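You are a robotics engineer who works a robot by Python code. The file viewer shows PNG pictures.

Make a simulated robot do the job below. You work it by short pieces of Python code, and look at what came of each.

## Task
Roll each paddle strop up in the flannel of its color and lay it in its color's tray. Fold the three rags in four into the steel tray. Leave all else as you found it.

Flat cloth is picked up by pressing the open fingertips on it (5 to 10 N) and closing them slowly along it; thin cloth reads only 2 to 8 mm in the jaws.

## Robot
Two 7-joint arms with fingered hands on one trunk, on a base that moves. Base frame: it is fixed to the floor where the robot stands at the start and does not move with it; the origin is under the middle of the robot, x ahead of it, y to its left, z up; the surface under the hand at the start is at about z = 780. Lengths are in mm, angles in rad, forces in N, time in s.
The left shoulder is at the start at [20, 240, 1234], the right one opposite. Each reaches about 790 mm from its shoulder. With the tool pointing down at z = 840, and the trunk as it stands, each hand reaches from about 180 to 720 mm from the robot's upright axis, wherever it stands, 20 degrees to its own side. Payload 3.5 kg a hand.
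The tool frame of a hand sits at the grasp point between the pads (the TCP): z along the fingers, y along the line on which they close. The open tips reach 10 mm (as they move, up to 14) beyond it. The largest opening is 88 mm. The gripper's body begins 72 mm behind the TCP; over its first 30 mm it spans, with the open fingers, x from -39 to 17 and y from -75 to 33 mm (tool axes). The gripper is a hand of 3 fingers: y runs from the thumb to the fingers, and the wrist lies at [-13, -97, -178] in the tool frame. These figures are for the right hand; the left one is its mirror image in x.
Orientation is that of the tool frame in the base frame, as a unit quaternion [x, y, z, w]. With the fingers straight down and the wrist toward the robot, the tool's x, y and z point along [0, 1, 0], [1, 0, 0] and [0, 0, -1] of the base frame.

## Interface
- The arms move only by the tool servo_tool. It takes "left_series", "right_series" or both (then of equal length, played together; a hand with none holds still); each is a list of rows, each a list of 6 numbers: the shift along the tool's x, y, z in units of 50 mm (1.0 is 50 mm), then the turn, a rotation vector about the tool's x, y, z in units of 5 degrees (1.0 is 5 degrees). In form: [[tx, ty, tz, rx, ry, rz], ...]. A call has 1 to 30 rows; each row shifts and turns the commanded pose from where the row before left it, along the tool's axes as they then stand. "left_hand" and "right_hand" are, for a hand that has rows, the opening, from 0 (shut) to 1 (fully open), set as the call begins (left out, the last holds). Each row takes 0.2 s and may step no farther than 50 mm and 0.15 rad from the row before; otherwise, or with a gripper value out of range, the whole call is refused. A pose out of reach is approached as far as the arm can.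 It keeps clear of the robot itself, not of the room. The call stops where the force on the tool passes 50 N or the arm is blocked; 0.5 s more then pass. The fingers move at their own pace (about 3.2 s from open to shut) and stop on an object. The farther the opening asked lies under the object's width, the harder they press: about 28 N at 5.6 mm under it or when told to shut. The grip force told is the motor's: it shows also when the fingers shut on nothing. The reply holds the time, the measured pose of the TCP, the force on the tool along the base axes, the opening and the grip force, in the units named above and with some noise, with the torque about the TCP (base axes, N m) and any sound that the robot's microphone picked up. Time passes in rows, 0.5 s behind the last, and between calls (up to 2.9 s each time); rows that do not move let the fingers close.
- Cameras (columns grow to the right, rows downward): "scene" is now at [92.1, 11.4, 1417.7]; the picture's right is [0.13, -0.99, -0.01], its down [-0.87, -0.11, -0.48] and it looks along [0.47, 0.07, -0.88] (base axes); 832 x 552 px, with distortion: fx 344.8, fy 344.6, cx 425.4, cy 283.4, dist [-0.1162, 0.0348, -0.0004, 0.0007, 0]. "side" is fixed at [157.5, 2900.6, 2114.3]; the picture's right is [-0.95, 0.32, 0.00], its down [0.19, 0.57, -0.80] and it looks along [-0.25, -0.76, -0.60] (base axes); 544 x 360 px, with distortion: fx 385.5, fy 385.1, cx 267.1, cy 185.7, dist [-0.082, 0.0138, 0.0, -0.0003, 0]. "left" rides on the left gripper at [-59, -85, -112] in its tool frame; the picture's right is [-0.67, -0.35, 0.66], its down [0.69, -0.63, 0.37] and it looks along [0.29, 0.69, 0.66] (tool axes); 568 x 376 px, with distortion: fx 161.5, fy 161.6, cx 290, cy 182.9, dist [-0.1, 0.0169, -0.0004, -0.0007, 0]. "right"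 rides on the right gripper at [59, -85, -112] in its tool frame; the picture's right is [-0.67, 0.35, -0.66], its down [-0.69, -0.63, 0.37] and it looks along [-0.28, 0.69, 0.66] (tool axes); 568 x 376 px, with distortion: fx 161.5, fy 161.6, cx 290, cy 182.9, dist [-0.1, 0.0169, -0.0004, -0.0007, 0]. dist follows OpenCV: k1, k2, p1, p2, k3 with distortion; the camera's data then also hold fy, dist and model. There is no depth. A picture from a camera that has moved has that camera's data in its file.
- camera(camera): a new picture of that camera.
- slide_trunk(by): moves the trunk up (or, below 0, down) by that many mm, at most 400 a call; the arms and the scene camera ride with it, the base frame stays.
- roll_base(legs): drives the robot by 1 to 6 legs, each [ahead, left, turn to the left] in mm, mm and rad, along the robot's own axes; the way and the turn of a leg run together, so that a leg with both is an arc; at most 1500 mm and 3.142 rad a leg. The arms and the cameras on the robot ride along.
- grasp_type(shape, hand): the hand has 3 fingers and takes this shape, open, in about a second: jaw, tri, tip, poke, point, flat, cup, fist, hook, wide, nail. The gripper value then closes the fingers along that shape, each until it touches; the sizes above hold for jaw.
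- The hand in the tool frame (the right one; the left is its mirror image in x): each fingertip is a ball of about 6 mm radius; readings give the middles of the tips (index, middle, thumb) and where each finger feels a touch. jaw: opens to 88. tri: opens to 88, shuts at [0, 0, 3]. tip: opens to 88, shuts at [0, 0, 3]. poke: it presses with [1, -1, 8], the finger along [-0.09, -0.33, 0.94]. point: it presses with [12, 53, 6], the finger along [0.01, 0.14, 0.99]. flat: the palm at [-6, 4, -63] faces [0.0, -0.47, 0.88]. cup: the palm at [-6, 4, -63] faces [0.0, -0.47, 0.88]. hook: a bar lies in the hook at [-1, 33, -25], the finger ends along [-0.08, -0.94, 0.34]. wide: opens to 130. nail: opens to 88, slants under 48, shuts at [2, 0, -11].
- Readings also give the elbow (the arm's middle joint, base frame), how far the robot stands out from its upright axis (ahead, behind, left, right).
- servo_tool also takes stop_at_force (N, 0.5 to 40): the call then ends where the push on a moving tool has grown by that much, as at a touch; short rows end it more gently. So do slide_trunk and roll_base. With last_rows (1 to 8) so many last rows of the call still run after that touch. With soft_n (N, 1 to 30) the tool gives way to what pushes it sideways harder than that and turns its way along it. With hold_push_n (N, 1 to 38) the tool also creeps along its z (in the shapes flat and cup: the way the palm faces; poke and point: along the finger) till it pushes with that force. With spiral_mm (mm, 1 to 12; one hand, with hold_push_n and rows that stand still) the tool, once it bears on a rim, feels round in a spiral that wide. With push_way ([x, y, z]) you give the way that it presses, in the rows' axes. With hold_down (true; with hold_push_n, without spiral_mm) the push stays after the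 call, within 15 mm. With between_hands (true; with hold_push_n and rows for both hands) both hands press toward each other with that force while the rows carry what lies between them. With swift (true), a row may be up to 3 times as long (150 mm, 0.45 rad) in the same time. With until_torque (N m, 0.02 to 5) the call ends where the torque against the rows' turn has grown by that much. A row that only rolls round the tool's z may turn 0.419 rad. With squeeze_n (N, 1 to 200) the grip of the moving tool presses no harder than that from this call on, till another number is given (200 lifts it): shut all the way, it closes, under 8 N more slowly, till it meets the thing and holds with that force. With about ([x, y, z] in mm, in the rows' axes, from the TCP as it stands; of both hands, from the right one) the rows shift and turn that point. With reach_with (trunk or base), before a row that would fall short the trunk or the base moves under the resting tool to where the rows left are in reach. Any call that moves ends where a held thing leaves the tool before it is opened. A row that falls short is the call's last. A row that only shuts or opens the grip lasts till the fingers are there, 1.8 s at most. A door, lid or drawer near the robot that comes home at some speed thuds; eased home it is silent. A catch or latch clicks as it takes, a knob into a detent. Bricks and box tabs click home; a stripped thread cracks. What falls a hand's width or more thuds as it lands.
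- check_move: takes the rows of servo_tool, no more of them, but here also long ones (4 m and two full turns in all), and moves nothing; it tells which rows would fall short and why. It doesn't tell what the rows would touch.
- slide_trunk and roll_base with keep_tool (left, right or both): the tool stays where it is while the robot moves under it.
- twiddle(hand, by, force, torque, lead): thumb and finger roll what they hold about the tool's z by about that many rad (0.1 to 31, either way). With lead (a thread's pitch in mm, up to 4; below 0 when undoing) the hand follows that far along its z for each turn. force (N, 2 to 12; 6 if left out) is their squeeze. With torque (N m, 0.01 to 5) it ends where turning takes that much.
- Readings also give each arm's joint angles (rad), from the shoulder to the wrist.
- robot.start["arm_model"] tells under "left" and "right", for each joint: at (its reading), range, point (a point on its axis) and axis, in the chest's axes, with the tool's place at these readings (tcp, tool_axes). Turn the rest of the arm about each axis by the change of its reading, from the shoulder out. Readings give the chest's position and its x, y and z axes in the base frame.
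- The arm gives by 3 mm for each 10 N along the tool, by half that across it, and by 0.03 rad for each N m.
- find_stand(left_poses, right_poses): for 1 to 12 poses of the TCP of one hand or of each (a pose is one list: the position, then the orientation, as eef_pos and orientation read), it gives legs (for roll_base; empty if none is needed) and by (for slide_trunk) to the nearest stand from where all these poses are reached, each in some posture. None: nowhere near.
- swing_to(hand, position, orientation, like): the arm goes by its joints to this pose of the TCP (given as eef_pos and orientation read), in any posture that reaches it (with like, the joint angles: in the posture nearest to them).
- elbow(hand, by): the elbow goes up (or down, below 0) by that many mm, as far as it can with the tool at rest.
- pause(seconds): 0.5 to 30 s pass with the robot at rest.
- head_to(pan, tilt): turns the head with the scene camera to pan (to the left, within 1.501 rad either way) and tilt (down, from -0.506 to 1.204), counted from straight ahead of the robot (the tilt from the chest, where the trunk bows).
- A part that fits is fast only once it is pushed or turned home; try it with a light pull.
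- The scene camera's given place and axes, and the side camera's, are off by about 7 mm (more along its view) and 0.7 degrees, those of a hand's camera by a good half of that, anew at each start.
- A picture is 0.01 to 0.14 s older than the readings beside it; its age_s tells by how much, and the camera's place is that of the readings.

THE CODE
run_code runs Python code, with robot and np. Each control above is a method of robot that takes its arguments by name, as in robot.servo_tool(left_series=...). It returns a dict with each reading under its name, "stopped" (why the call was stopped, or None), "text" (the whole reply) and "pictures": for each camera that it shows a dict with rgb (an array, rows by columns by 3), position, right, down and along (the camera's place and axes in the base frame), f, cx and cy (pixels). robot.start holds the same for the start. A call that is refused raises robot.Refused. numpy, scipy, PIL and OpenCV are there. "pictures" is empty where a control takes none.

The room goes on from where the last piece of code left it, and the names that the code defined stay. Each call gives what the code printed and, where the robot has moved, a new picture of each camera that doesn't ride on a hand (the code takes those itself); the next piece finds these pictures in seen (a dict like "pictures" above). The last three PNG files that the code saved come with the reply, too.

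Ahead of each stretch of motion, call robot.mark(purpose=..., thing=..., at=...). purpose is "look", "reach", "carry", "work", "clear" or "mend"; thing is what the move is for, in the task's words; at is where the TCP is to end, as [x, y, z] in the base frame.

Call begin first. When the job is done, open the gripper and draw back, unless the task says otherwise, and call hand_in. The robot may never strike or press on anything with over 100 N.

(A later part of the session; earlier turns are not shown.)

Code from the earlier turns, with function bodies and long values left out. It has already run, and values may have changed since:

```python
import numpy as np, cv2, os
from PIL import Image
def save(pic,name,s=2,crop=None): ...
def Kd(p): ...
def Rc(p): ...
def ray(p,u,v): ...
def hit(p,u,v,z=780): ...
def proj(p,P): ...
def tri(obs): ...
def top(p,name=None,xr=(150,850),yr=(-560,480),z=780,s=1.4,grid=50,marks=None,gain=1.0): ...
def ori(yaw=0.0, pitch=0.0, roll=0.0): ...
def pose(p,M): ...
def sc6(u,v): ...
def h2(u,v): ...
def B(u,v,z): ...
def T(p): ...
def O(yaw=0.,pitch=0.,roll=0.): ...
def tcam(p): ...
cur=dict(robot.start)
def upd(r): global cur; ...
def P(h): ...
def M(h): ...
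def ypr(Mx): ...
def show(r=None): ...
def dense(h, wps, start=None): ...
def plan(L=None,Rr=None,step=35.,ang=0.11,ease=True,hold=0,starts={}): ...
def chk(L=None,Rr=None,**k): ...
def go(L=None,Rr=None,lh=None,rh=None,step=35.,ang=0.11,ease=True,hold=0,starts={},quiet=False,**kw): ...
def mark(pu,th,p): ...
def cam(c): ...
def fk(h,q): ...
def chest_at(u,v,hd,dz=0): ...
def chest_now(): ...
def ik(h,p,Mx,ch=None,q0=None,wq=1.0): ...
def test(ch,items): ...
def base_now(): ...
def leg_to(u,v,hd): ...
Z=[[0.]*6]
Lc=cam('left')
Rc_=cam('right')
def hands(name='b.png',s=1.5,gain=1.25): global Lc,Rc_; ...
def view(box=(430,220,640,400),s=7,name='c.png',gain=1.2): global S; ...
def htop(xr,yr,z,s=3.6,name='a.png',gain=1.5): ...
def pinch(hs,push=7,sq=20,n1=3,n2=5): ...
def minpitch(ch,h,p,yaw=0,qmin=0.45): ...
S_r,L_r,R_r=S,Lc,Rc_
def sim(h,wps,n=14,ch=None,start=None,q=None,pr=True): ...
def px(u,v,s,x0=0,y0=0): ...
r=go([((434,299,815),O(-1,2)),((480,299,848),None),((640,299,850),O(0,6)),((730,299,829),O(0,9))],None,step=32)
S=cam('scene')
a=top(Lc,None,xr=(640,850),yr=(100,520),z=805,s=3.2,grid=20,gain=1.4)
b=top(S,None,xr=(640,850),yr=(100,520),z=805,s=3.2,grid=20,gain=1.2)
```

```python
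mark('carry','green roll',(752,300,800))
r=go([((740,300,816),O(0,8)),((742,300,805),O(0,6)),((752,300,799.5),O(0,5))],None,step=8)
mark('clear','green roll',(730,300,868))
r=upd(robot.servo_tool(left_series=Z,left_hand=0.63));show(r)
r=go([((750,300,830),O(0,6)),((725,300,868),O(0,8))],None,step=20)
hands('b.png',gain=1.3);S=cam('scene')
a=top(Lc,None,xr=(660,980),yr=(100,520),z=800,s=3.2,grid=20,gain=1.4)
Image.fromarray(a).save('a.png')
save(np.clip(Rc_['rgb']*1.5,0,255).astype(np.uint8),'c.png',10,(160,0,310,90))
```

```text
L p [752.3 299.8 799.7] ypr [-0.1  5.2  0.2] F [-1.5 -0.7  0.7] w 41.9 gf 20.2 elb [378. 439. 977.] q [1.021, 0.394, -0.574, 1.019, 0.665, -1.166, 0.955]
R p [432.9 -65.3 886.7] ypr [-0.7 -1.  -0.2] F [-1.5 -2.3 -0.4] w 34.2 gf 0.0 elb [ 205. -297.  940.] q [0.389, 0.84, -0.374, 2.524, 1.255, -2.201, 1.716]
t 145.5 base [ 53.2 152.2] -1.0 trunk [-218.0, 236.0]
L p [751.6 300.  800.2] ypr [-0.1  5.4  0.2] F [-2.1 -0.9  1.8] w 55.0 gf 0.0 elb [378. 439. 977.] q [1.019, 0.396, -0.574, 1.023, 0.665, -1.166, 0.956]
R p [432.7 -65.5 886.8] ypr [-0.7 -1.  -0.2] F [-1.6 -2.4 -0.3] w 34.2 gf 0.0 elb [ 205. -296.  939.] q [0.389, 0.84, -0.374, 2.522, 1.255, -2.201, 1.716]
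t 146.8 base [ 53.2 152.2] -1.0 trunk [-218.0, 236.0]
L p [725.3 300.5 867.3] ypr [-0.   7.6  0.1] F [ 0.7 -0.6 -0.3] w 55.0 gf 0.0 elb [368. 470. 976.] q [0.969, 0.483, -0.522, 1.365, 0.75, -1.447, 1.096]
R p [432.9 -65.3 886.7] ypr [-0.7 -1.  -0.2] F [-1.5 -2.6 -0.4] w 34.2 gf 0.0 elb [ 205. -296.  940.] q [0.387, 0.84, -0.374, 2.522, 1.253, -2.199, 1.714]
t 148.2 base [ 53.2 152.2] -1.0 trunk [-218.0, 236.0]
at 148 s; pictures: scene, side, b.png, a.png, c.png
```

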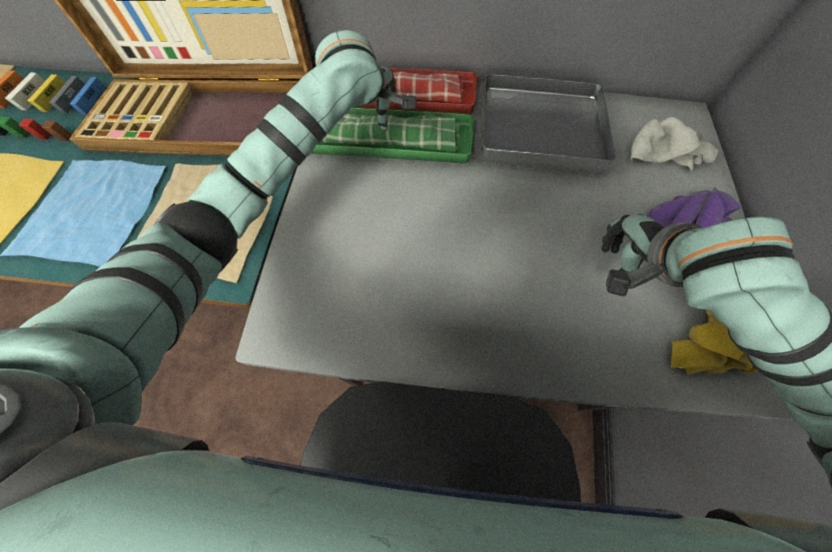

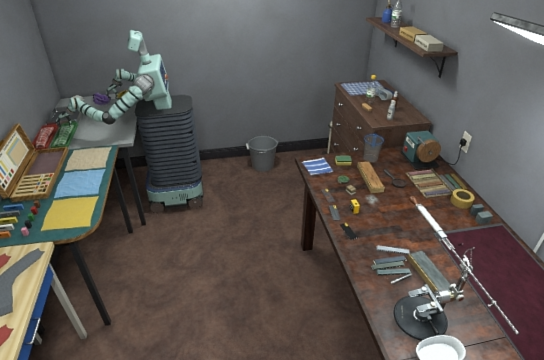

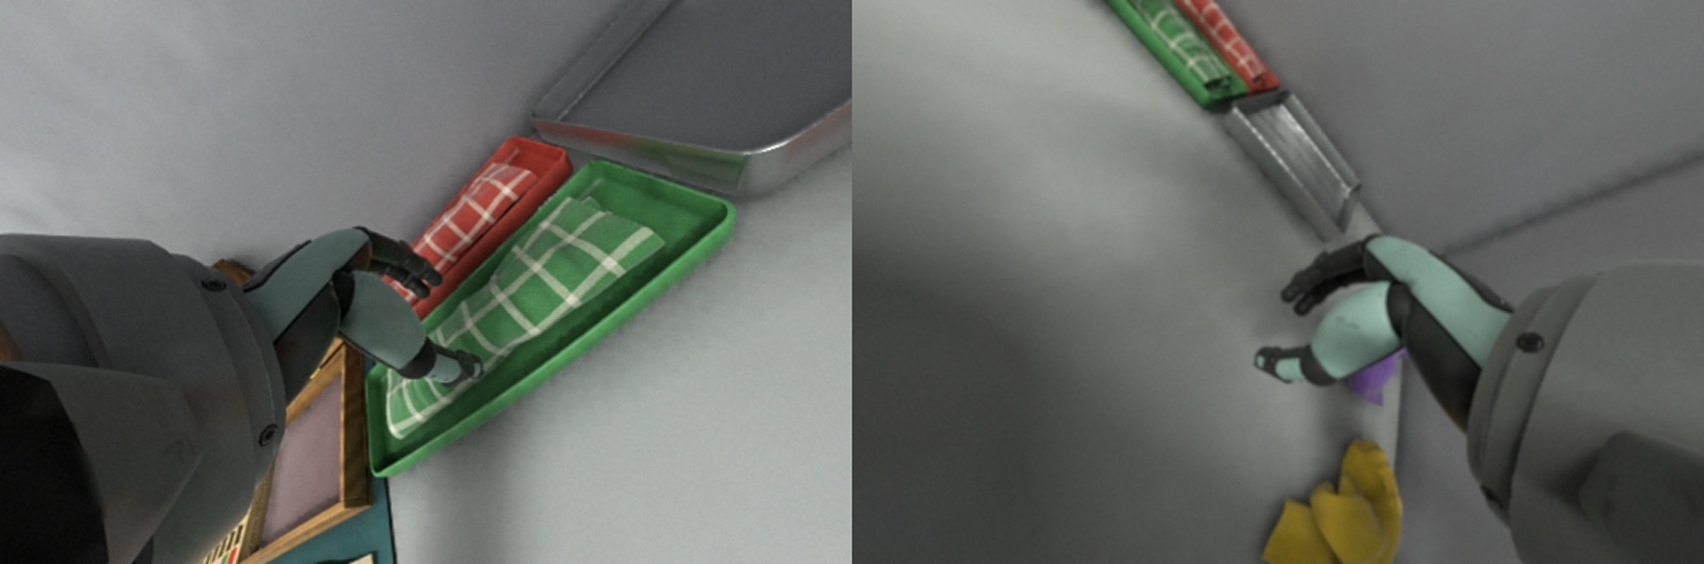

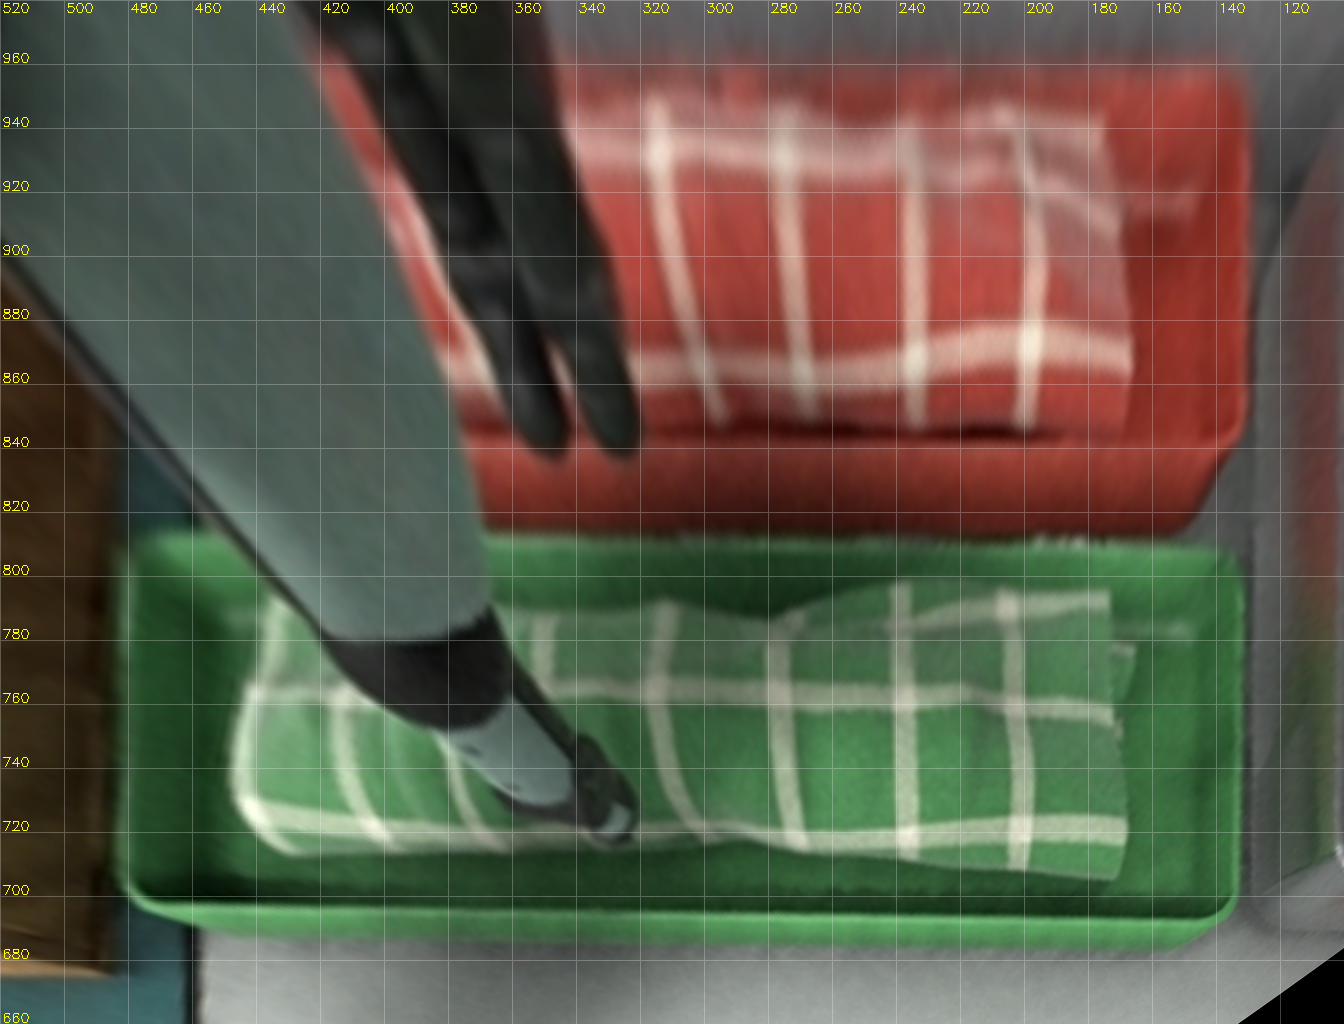

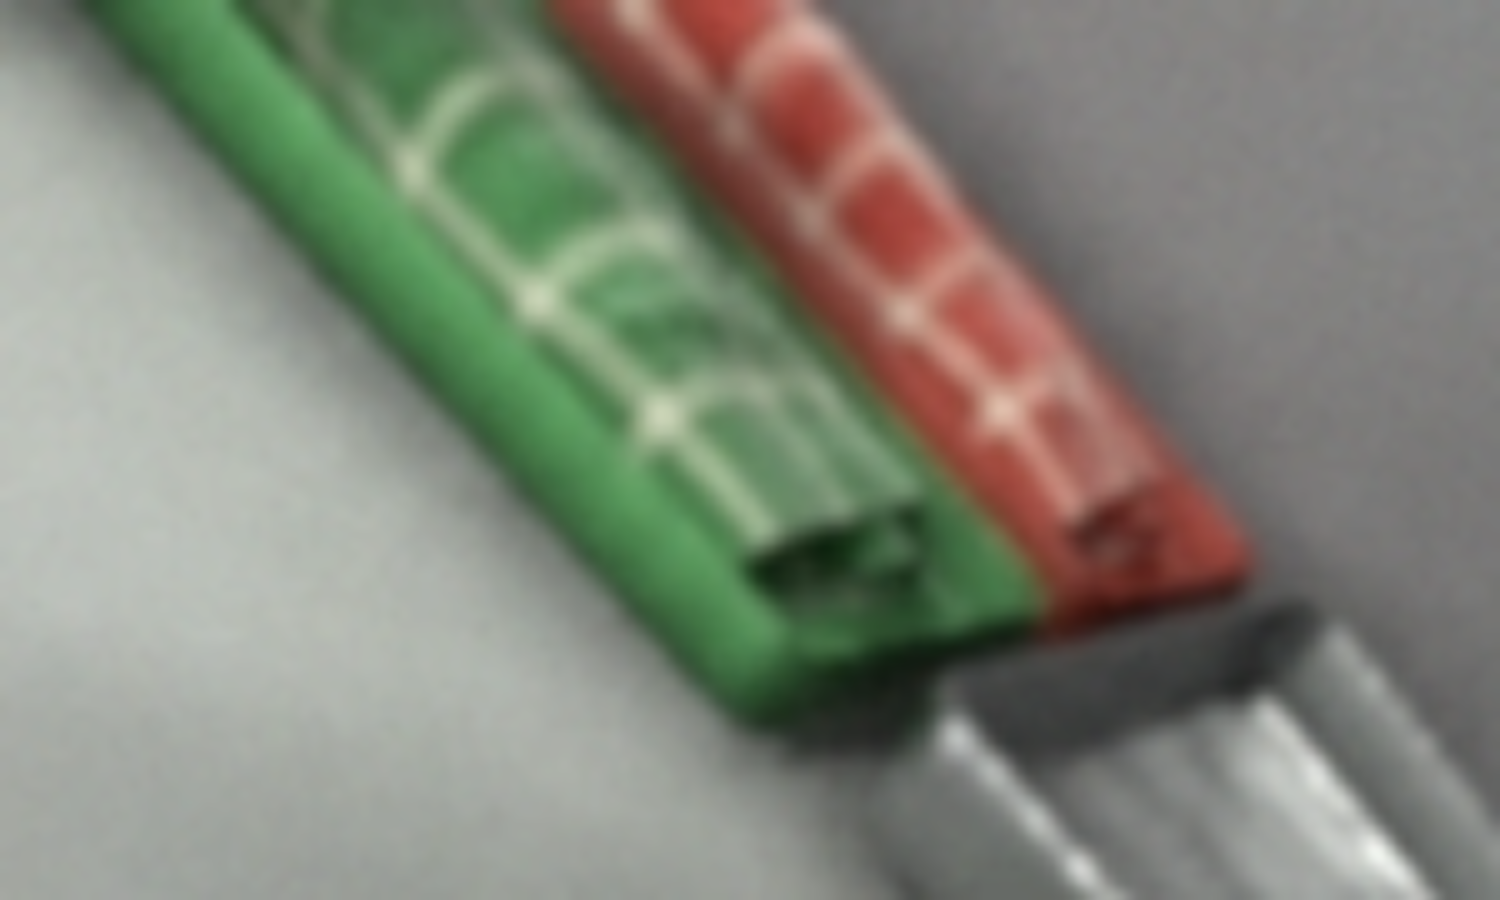

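```python
S_n=S
def g(im,k): return np.clip(im*k,0,255).astype(np.uint8)
save(g(S_r['rgb'],1.25),'a.png',8,(300,55,530,250))
a=top(S_r,None,xr=(260,880),yr=(-420,-140),z=783,s=2.2,grid=20,gain=1.25)
b=top(L_r,None,xr=(260,880),yr=(-420,-140),z=783,s=2.2,grid=20,gain=1.25)
c=top(R_r,None,xr=(260,880),yr=(-420,-140),z=783,s=2.2,grid=20,gain=1.25)
Image.fromarray(np.hstack([a,b,c])).save('b.png')
save(g(L_r['rgb'],1.3),'c.png',6,(250,0,568,130))
```

```text
at 148 s; pictures: a.png, b.png, c.png
```

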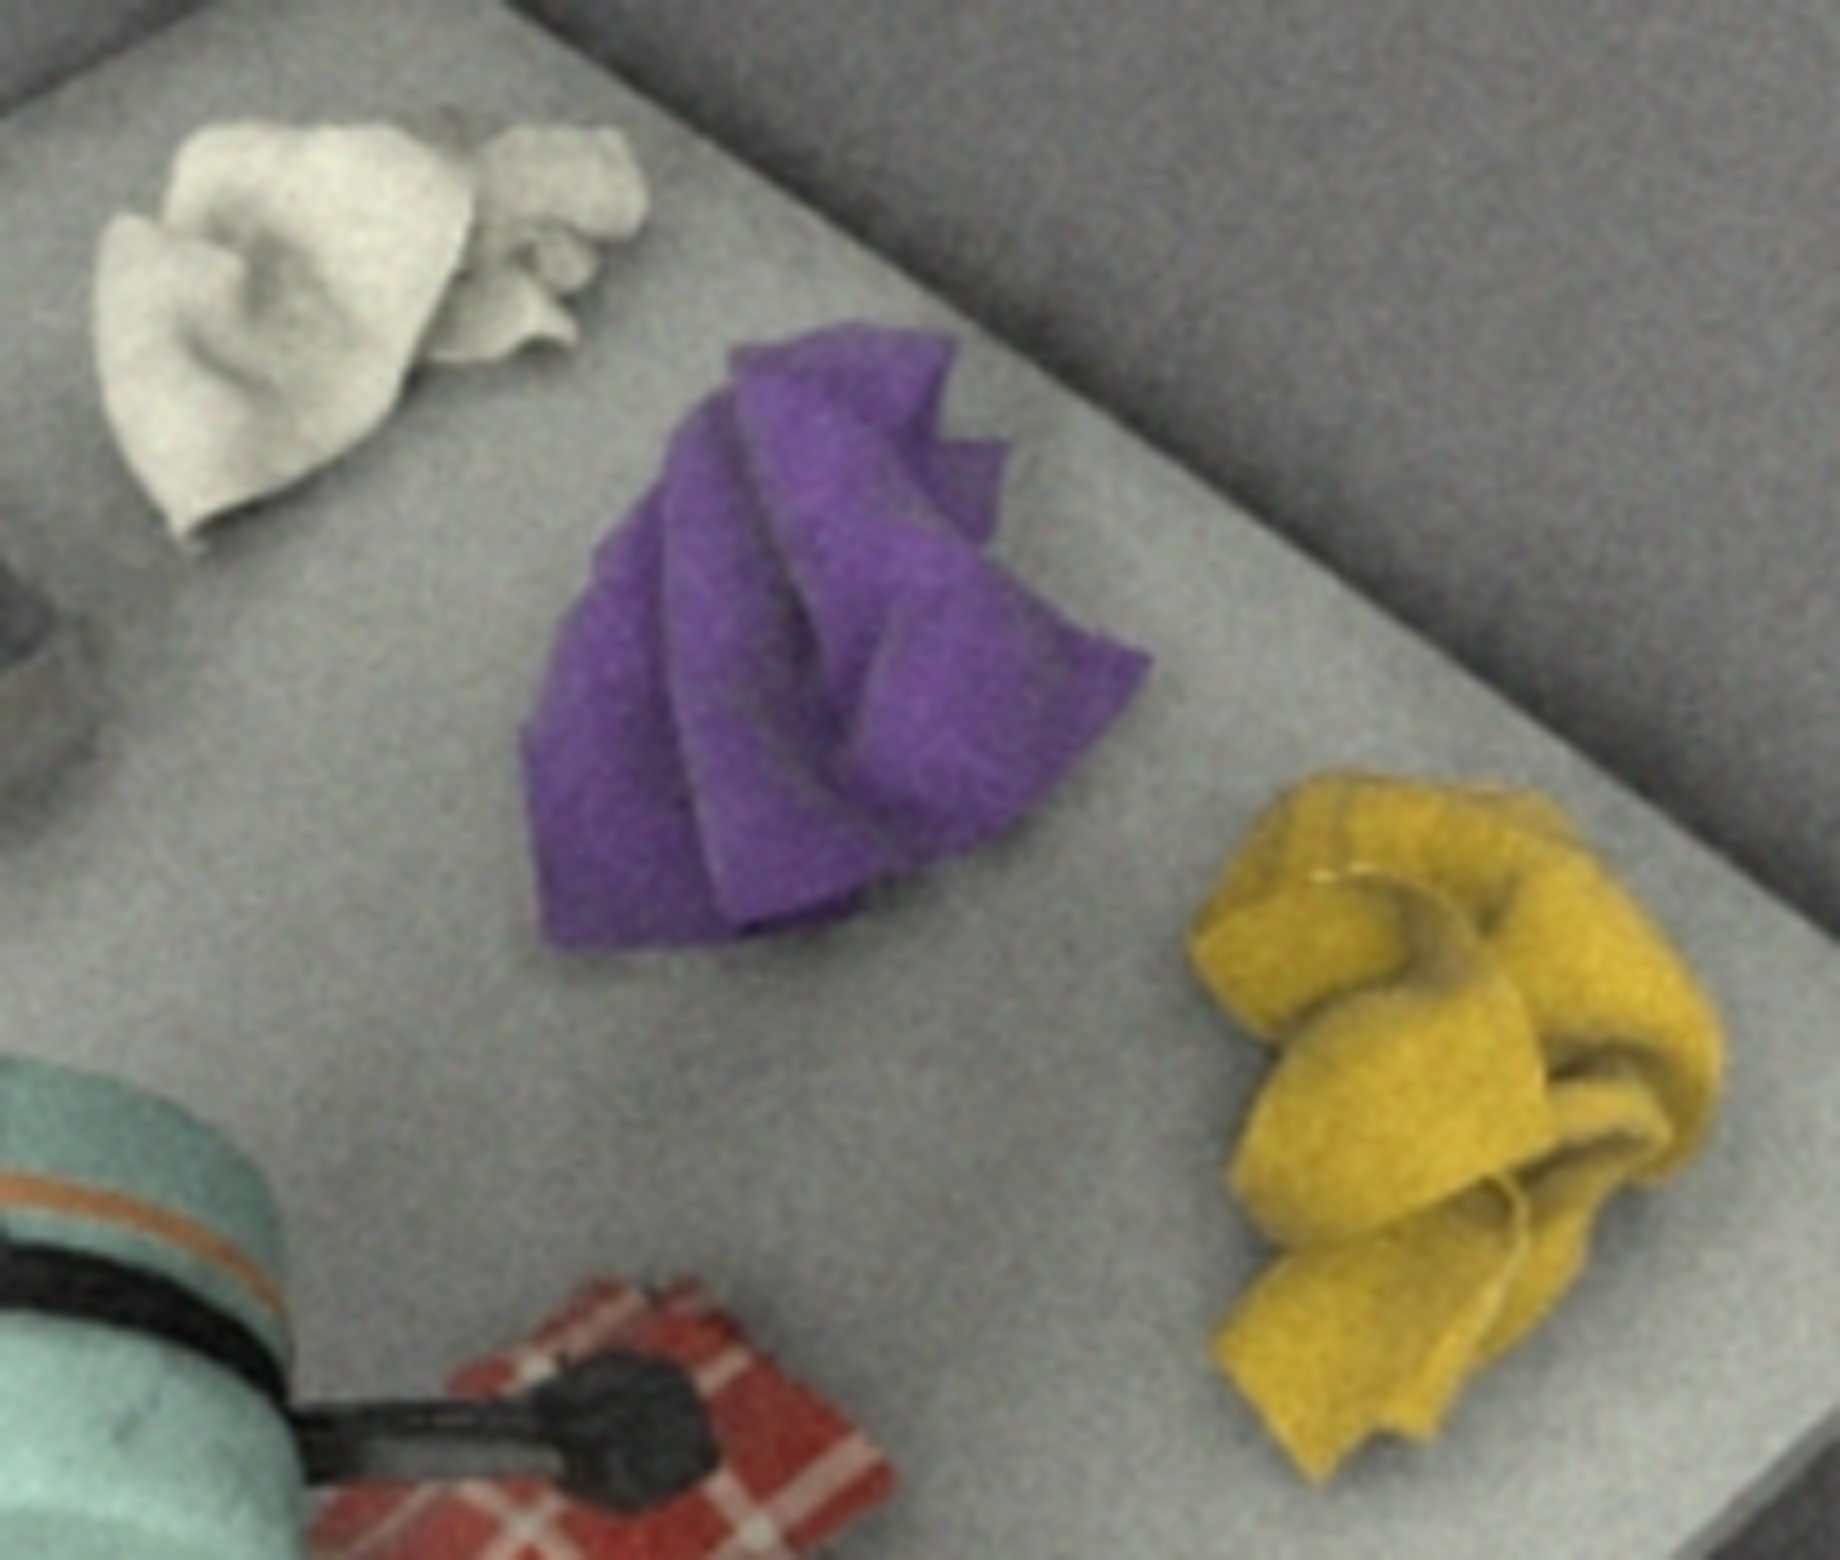

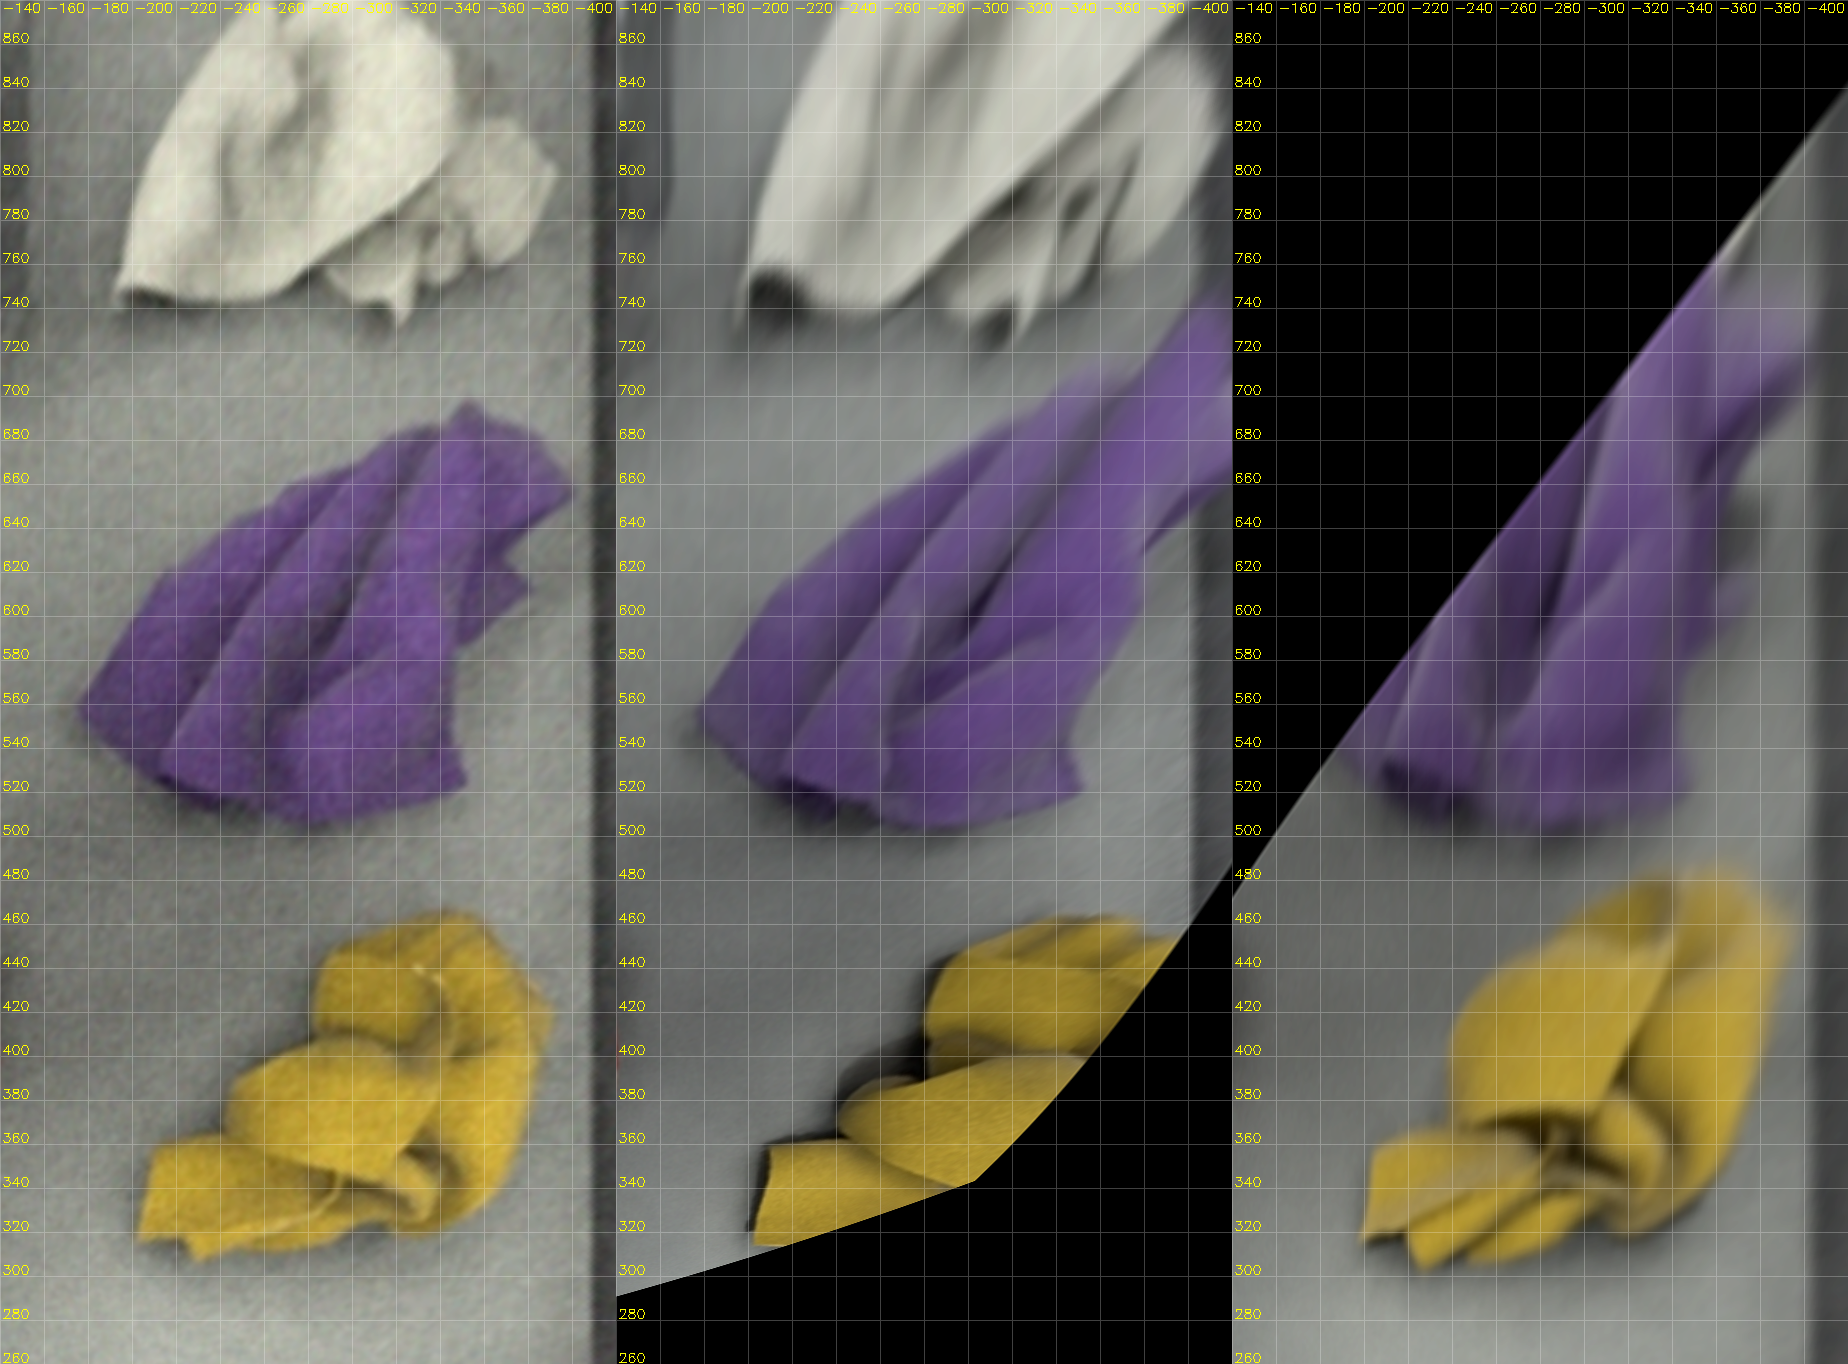

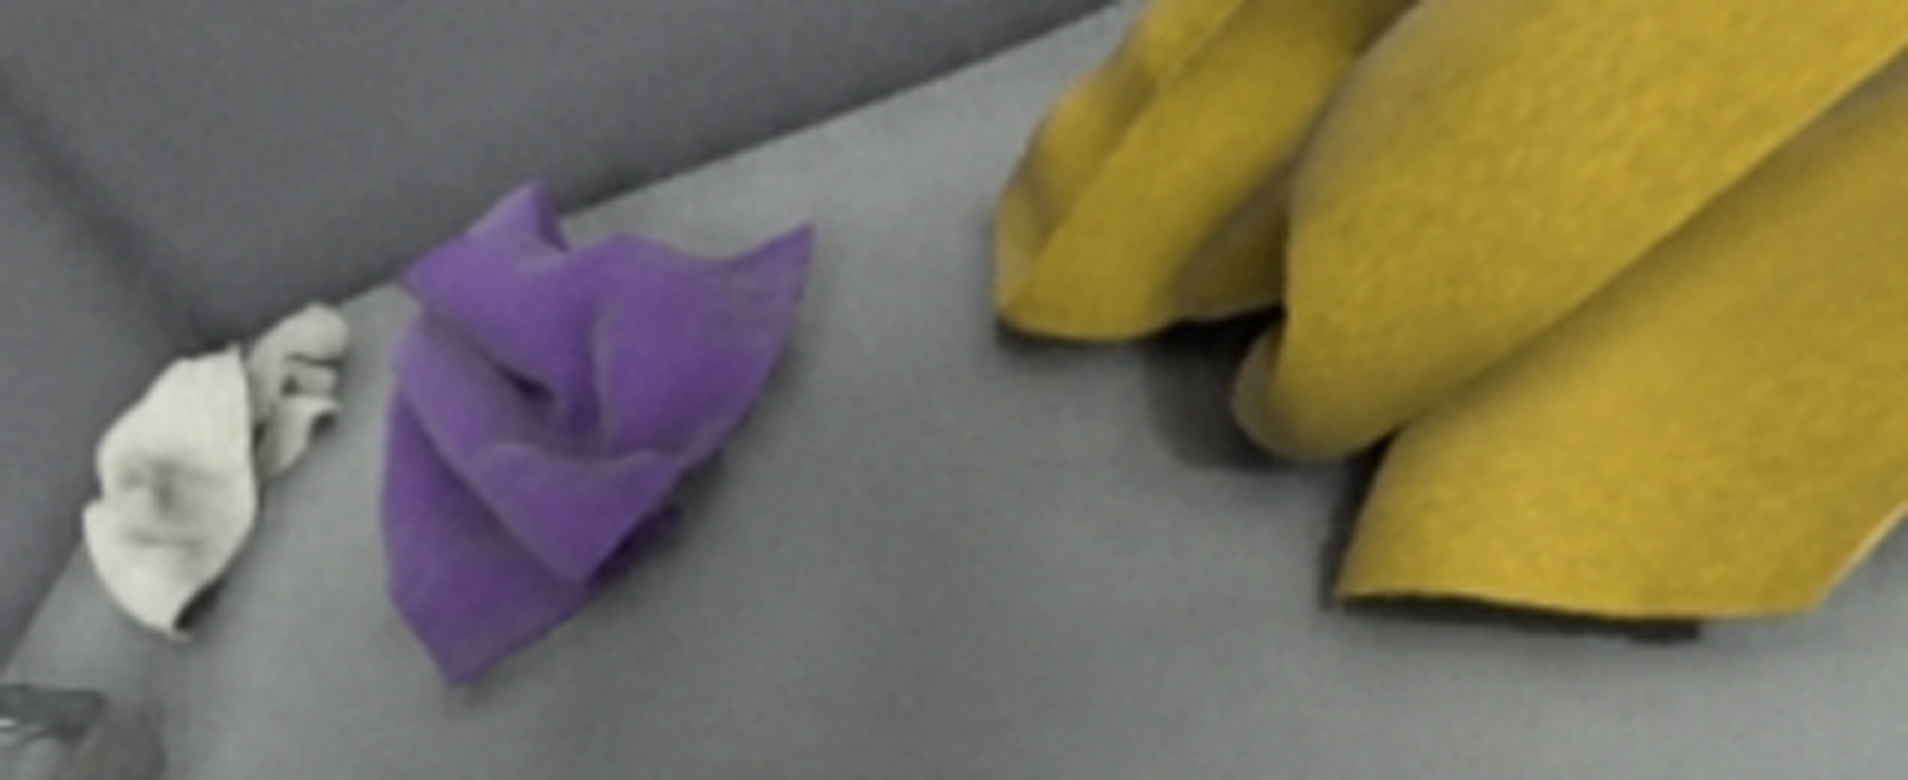

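```python
Rw=[((520,-160,840),O(0,0)),((563,-196,805),None),((563,-196,791),None),((455,235,791),None)]
sim('right',Rw,n=10)
print(chk(None,Rw))
ch=chest_now()
print('hanging poses')
for h,sg in (('left',1),('right',-1)):
    q=[0.3,0.7,-0.6,2.0,0.7,-1.4,1.0]
    for p in [(450,150+sg*110,791),(430,150+sg*110,950),(400,150+sg*110,1090),(540,150+sg*110,930),(400,150+sg*110,800)]:
        for yw in (90,60):
            e,q1,pts=ik(h,np.array(p,float),O(-sg*yw,0),ch,q0=q,wq=1);print(h,p,yw,round(e,1),np.round(q1,2).tolist(),pts[3].round())
```

```text
[433. -65. 887.] 10.3 [ 180. -143.  846.] [ 352.  -76. 1066.] [0.28, 0.2, -0.07, 2.46, 1.17, -2.6, 1.32]
[ 474. -111.  867.] 0.0 [ 172. -189.  857.] [ 379. -123. 1045.] [0.25, 0.35, 0.03, 2.34, 1.06, -2.21, 1.05]
[ 507. -147.  848.] 0.0 [ 178. -208.  865.] [ 411. -160. 1027.] [0.27, 0.41, 0.09, 2.17, 1.02, -1.99, 0.87]
[ 532. -170.  832.] 0.0 [ 185. -216.  871.] [ 435. -183. 1010.] [0.29, 0.44, 0.11, 2.03, 0.98, -1.85, 0.74]
[ 553. -188.  816.] 0.0 [ 195. -221.  876.] [ 456. -201.  994.] [0.33, 0.46, 0.12, 1.9, 0.95, -1.73, 0.65]
[ 563. -196.  805.] 0.0 [ 199. -222.  878.] [ 466. -209.  983.] [0.34, 0.47, 0.12, 1.84, 0.93, -1.67, 0.59]
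[ 563. -196.  797.] 0.0 [ 196. -221.  876.] [ 466. -209.  975.] [0.33, 0.46, 0.12, 1.82, 0.91, -1.64, 0.58]
[ 563. -196.  792.] 0.0 [ 195. -220.  875.] [ 466. -209.  970.] [0.32, 0.46, 0.11, 1.81, 0.9, -1.61, 0.57]
[ 557. -172.  791.] 0.0 [ 192. -208.  869.] [ 460. -185.  969.] [0.31, 0.42, 0.07, 1.86, 0.86, -1.65, 0.62]
[516. -10. 791.] 0.0 [ 178. -114.  842.] [419. -23. 969.] [0.28, 0.12, -0.24, 2.04, 0.52, -1.84, 0.9]
[455. 235. 791.] 0.0 [175.  27. 864.] [358. 222. 969.] [0.35, -0.31, -0.73, 1.7, 0.04, -1.9, 1.31]
every row is in reach
right fingertips at the last pose, as now bent (base frame): [[506.0, 176.0, 788.0], [504.0, 162.0, 788.0], [459.0, 177.0, 788.0]]
hanging poses
left (450, 260, 791) 90 0.0 [0.51, 0.67, -0.53, 1.94, 1.69, -1.59, -0.27] [257. 551. 918.]
left (450, 260, 791) 60 0.0 [0.49, 0.81, -0.67, 2.12, 1.23, -1.3, 0.33] [245. 581. 937.]
left (430, 260, 950) 90 0.0 [0.79, 0.88, -0.45, 2.21, 2.06, -1.75, 0.18] [ 316.  582. 1001.]
left (430, 260, 950) 60 0.0 [0.8, 0.99, -0.53, 2.4, 1.67, -1.61, 0.77] [ 307.  604. 1023.]
left (400, 260, 1090) 90 0.0 [1.16, 1.02, -0.36, 2.25, 2.46, -1.84, 0.49] [ 358.  586. 1103.]
left (400, 260, 1090) 60 0.0 [1.24, 1.17, -0.44, 2.42, 2.18, -1.71, 1.02] [ 341.  608. 1142.]
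left (540, 260, 930) 90 0.0 [0.9, 0.67, -0.41, 1.73, 2.05, -1.91, -0.05] [353. 524. 987.]
left (540, 260, 930) 60 0.0 [0.85, 0.78, -0.48, 1.96, 1.67, -1.65, 0.44] [336. 554. 993.]
left (400, 260, 800) 90 0.0 [0.45, 0.78, -0.59, 2.14, 1.64, -1.51, -0.17] [236. 578. 929.]
left (400, 260, 800) 60 0.0 [0.42, 0.88, -0.71, 2.31, 1.14, -1.31, 0.47] [224. 600. 944.]
right (450, 40, 791) 90 0.0 [0.54, 0.65, -0.54, 1.91, 1.7, -1.62, -0.28] [ 252. -245.  916.]
right (450, 40, 791) 60 0.0 [0.51, 0.78, -0.68, 2.1, 1.25, -1.32, 0.31] [ 239. -276.  933.]
right (430, 40, 950) 90 0.0 [0.82, 0.85, -0.47, 2.18, 2.07, -1.77, 0.17] [ 311. -278.  999.]
right (430, 40, 950) 60 0.0 [0.82, 0.96, -0.55, 2.38, 1.68, -1.62, 0.75] [ 301. -300. 1019.]
right (400, 40, 1090) 90 0.0 [1.18, 0.98, -0.38, 2.22, 2.46, -1.86, 0.47] [ 353. -283. 1101.]
right (400, 40, 1090) 60 0.0 [1.26, 1.13, -0.46, 2.4, 2.17, -1.72, 1.0] [ 336. -305. 1138.]
right (540, 40, 930) 90 0.0 [0.93, 0.63, -0.42, 1.7, 2.05, -1.93, -0.07] [ 348. -219.  987.]
right (540, 40, 930) 60 0.0 [0.88, 0.74, -0.5, 1.93, 1.68, -1.67, 0.42] [ 331. -249.  991.]
right (400, 40, 800) 90 0.0 [0.47, 0.75, -0.6, 2.12, 1.65, -1.54, -0.18] [ 230. -273.  925.]
right (400, 40, 800) 60 0.0 [0.44, 0.86, -0.72, 2.29, 1.17, -1.33, 0.44] [ 217. -295.  940.]
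at 148 s; pictures: scene, side
```

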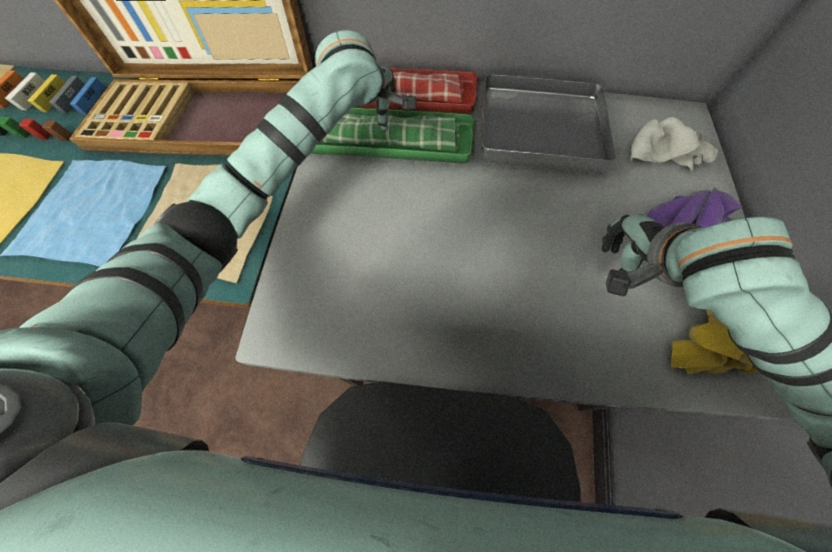

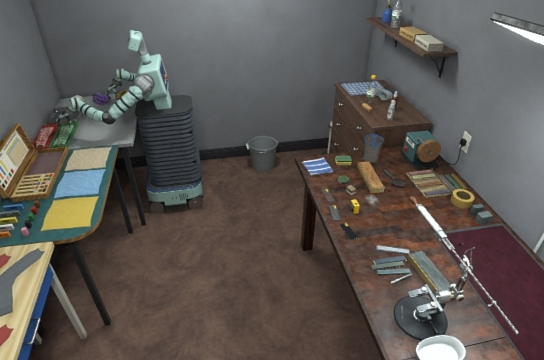

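```python
print('wall',hit(S,606,450,0),hit(S,607,500,0),hit(S,612,450,80))
Lw=[((620,330,875),O(-35,4)),((500,370,865),O(-80,0)),((470,375,860),O(-90,0))]
Rw=[((500,-135,850),O(0,0)),((555,-190,822),None),((563,-196,808),None)]
print(chk(Lw,Rw))
mark('reach','purple rag',(563,-196,808))
r=go(Lw,Rw,lh=0.25,rh=0.23)
hands('b.png',gain=1.3)
top(Rc_,'a.png',xr=(480,700),yr=(-380,-120),z=783,s=4,grid=20,gain=1.6);
```

```text
wall [ 178.7 -462.2    0. ] [  16.5 -458.1    0. ] [ 180.9 -445.1   80. ]
every row is in reach
left fingertips at the last pose, as now bent (base frame): [[506.0, 276.0, 856.0], [520.0, 274.0, 856.0], [520.0, 344.0, 857.0]]
right fingertips at the last pose, as now bent (base frame): [[555.0, -266.0, 805.0], [554.0, -280.0, 805.0], [508.0, -264.0, 805.0]]
L p [469.8 374.5 859. ] ypr [-89.9   0.4   0.1] F [ 0.   0.4 -0.3] w 22.1 gf 0.0 elb [ 244.  635. 1005.] q [0.532, 1.065, -0.405, 1.941, 2.1, -1.553, -0.445]
R p [ 562.3 -195.6  808.4] ypr [-0.1 -0.   0.2] F [-1.5 -0.4  0.9] w 20.5 gf 0.0 elb [ 197. -309.  949.] q [0.356, 0.876, -0.208, 1.845, 1.038, -1.401, 0.869]
t 152.5 base [ 53.2 152.2] -1.0 trunk [-218.0, 236.0]
at 152 s; pictures: scene, side, b.png, a.png
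```

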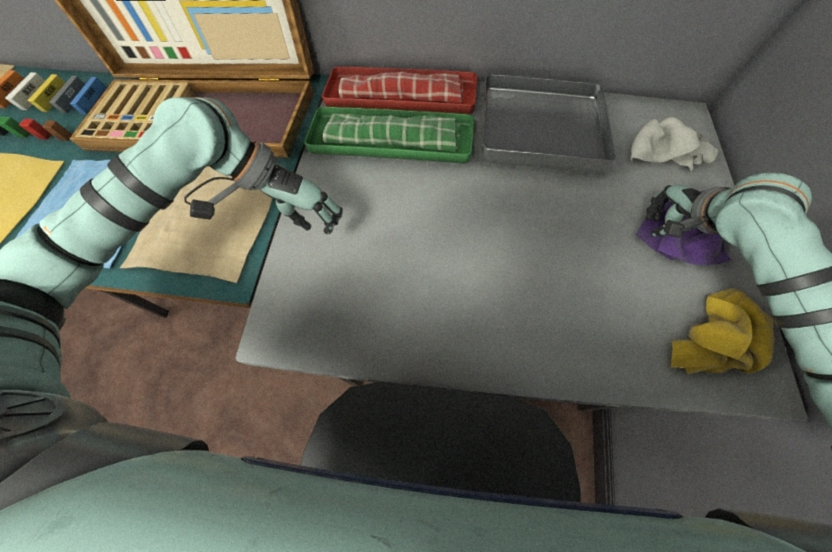

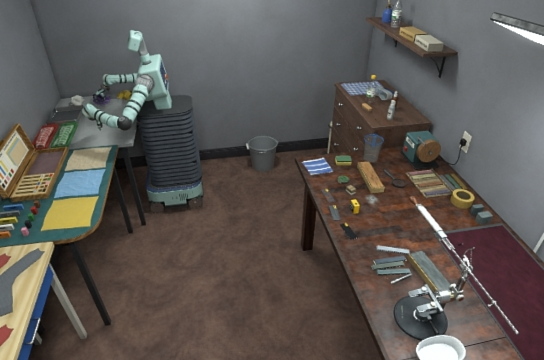

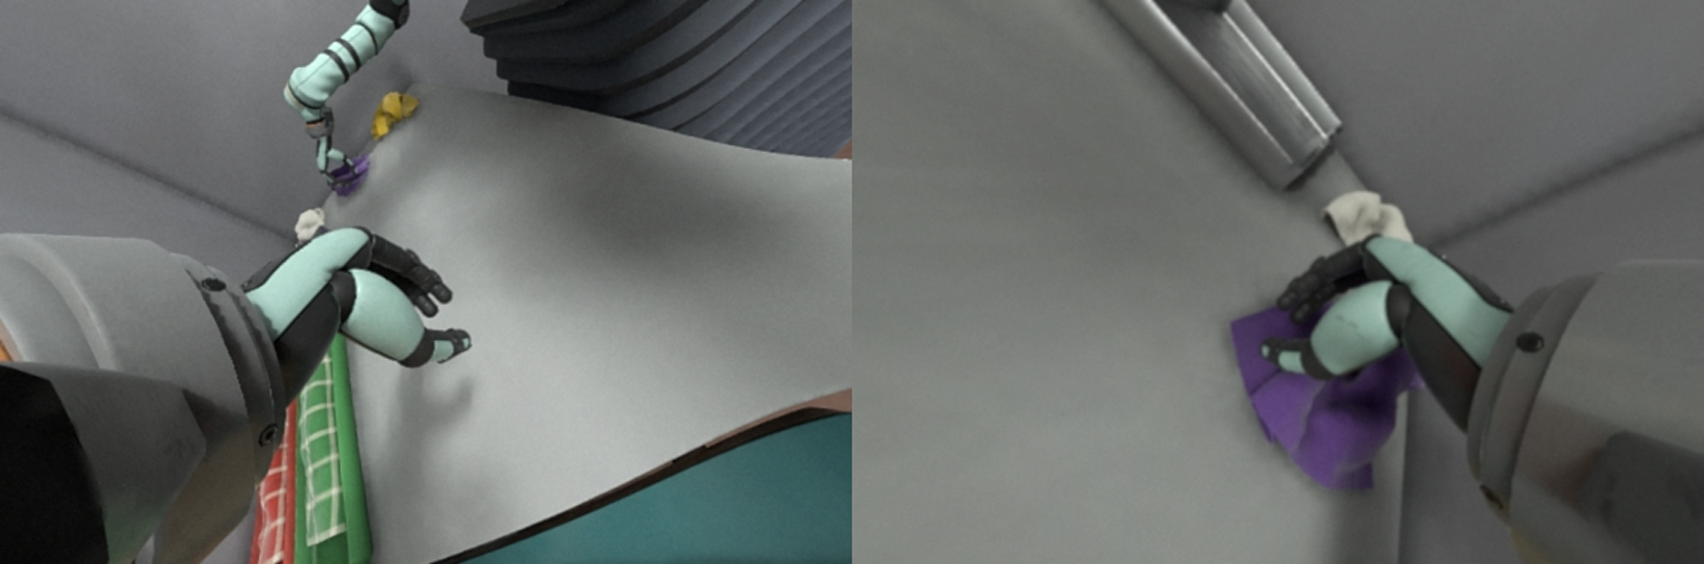

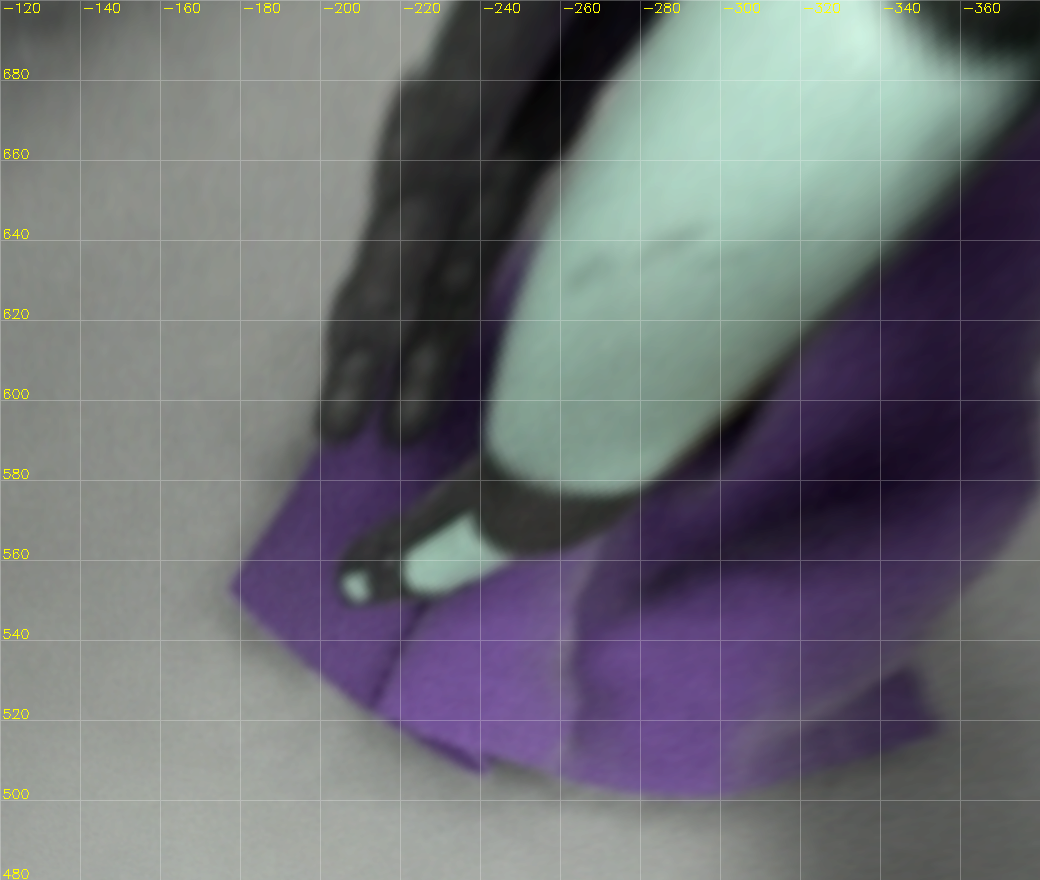

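```python
mark('reach','purple rag',(560,-200,791))
r=go(None,[((560,-200,790),O(0,0))],step=9,quiet=True);show(r)
mark('carry','purple rag',(450,250,791))
z=P('right')[2]
r=go(None,[((450,250,z),O(0,0))],step=26,hold_push_n=5)
hands('b.png',gain=1.3);S=cam('scene')
top(S,'a.png',xr=(330,700),yr=(-200,340),z=783,s=2.6,grid=20,gain=1.3);
```

```text
L p [469.8 374.7 859. ] ypr [-89.9   0.4   0.1] F [ 0.   0.4 -0.3] w 22.1 gf 0.1 elb [ 244.  635. 1005.] q [0.532, 1.065, -0.405, 1.941, 2.1, -1.553, -0.445]
R p [ 560.  -199.6  790.9] ypr [-0.1  0.  -0.2] F [-0.  -0.4  4.3] w 20.5 gf 0.1 elb [ 191. -305.  943.] q [0.333, 0.86, -0.218, 1.817, 0.993, -1.346, 0.834]
t 153.5 base [ 53.2 152.2] -1.0 trunk [-218.0, 236.0]
L p [470.6 375.5 858.6] ypr [-89.9   0.4   0.1] F [-0.8  1.3 -0.2] w 22.1 gf 0.1 elb [ 245.  634. 1005.] q [0.538, 1.063, -0.407, 1.937, 2.1, -1.555, -0.443]
R p [449.2 250.5 790.9] ypr [0.2 0.2 0. ] F [-0.5 -4.   5.4] w 19.5 gf 0.0 elb [226.  -2. 869.] q [0.539, -0.169, -0.878, 1.689, 0.335, -2.075, 1.646]
t 157.7 base [ 53.2 152.2] -1.0 trunk [-218.0, 236.0]
at 158 s; pictures: scene, side, b.png, a.png
```

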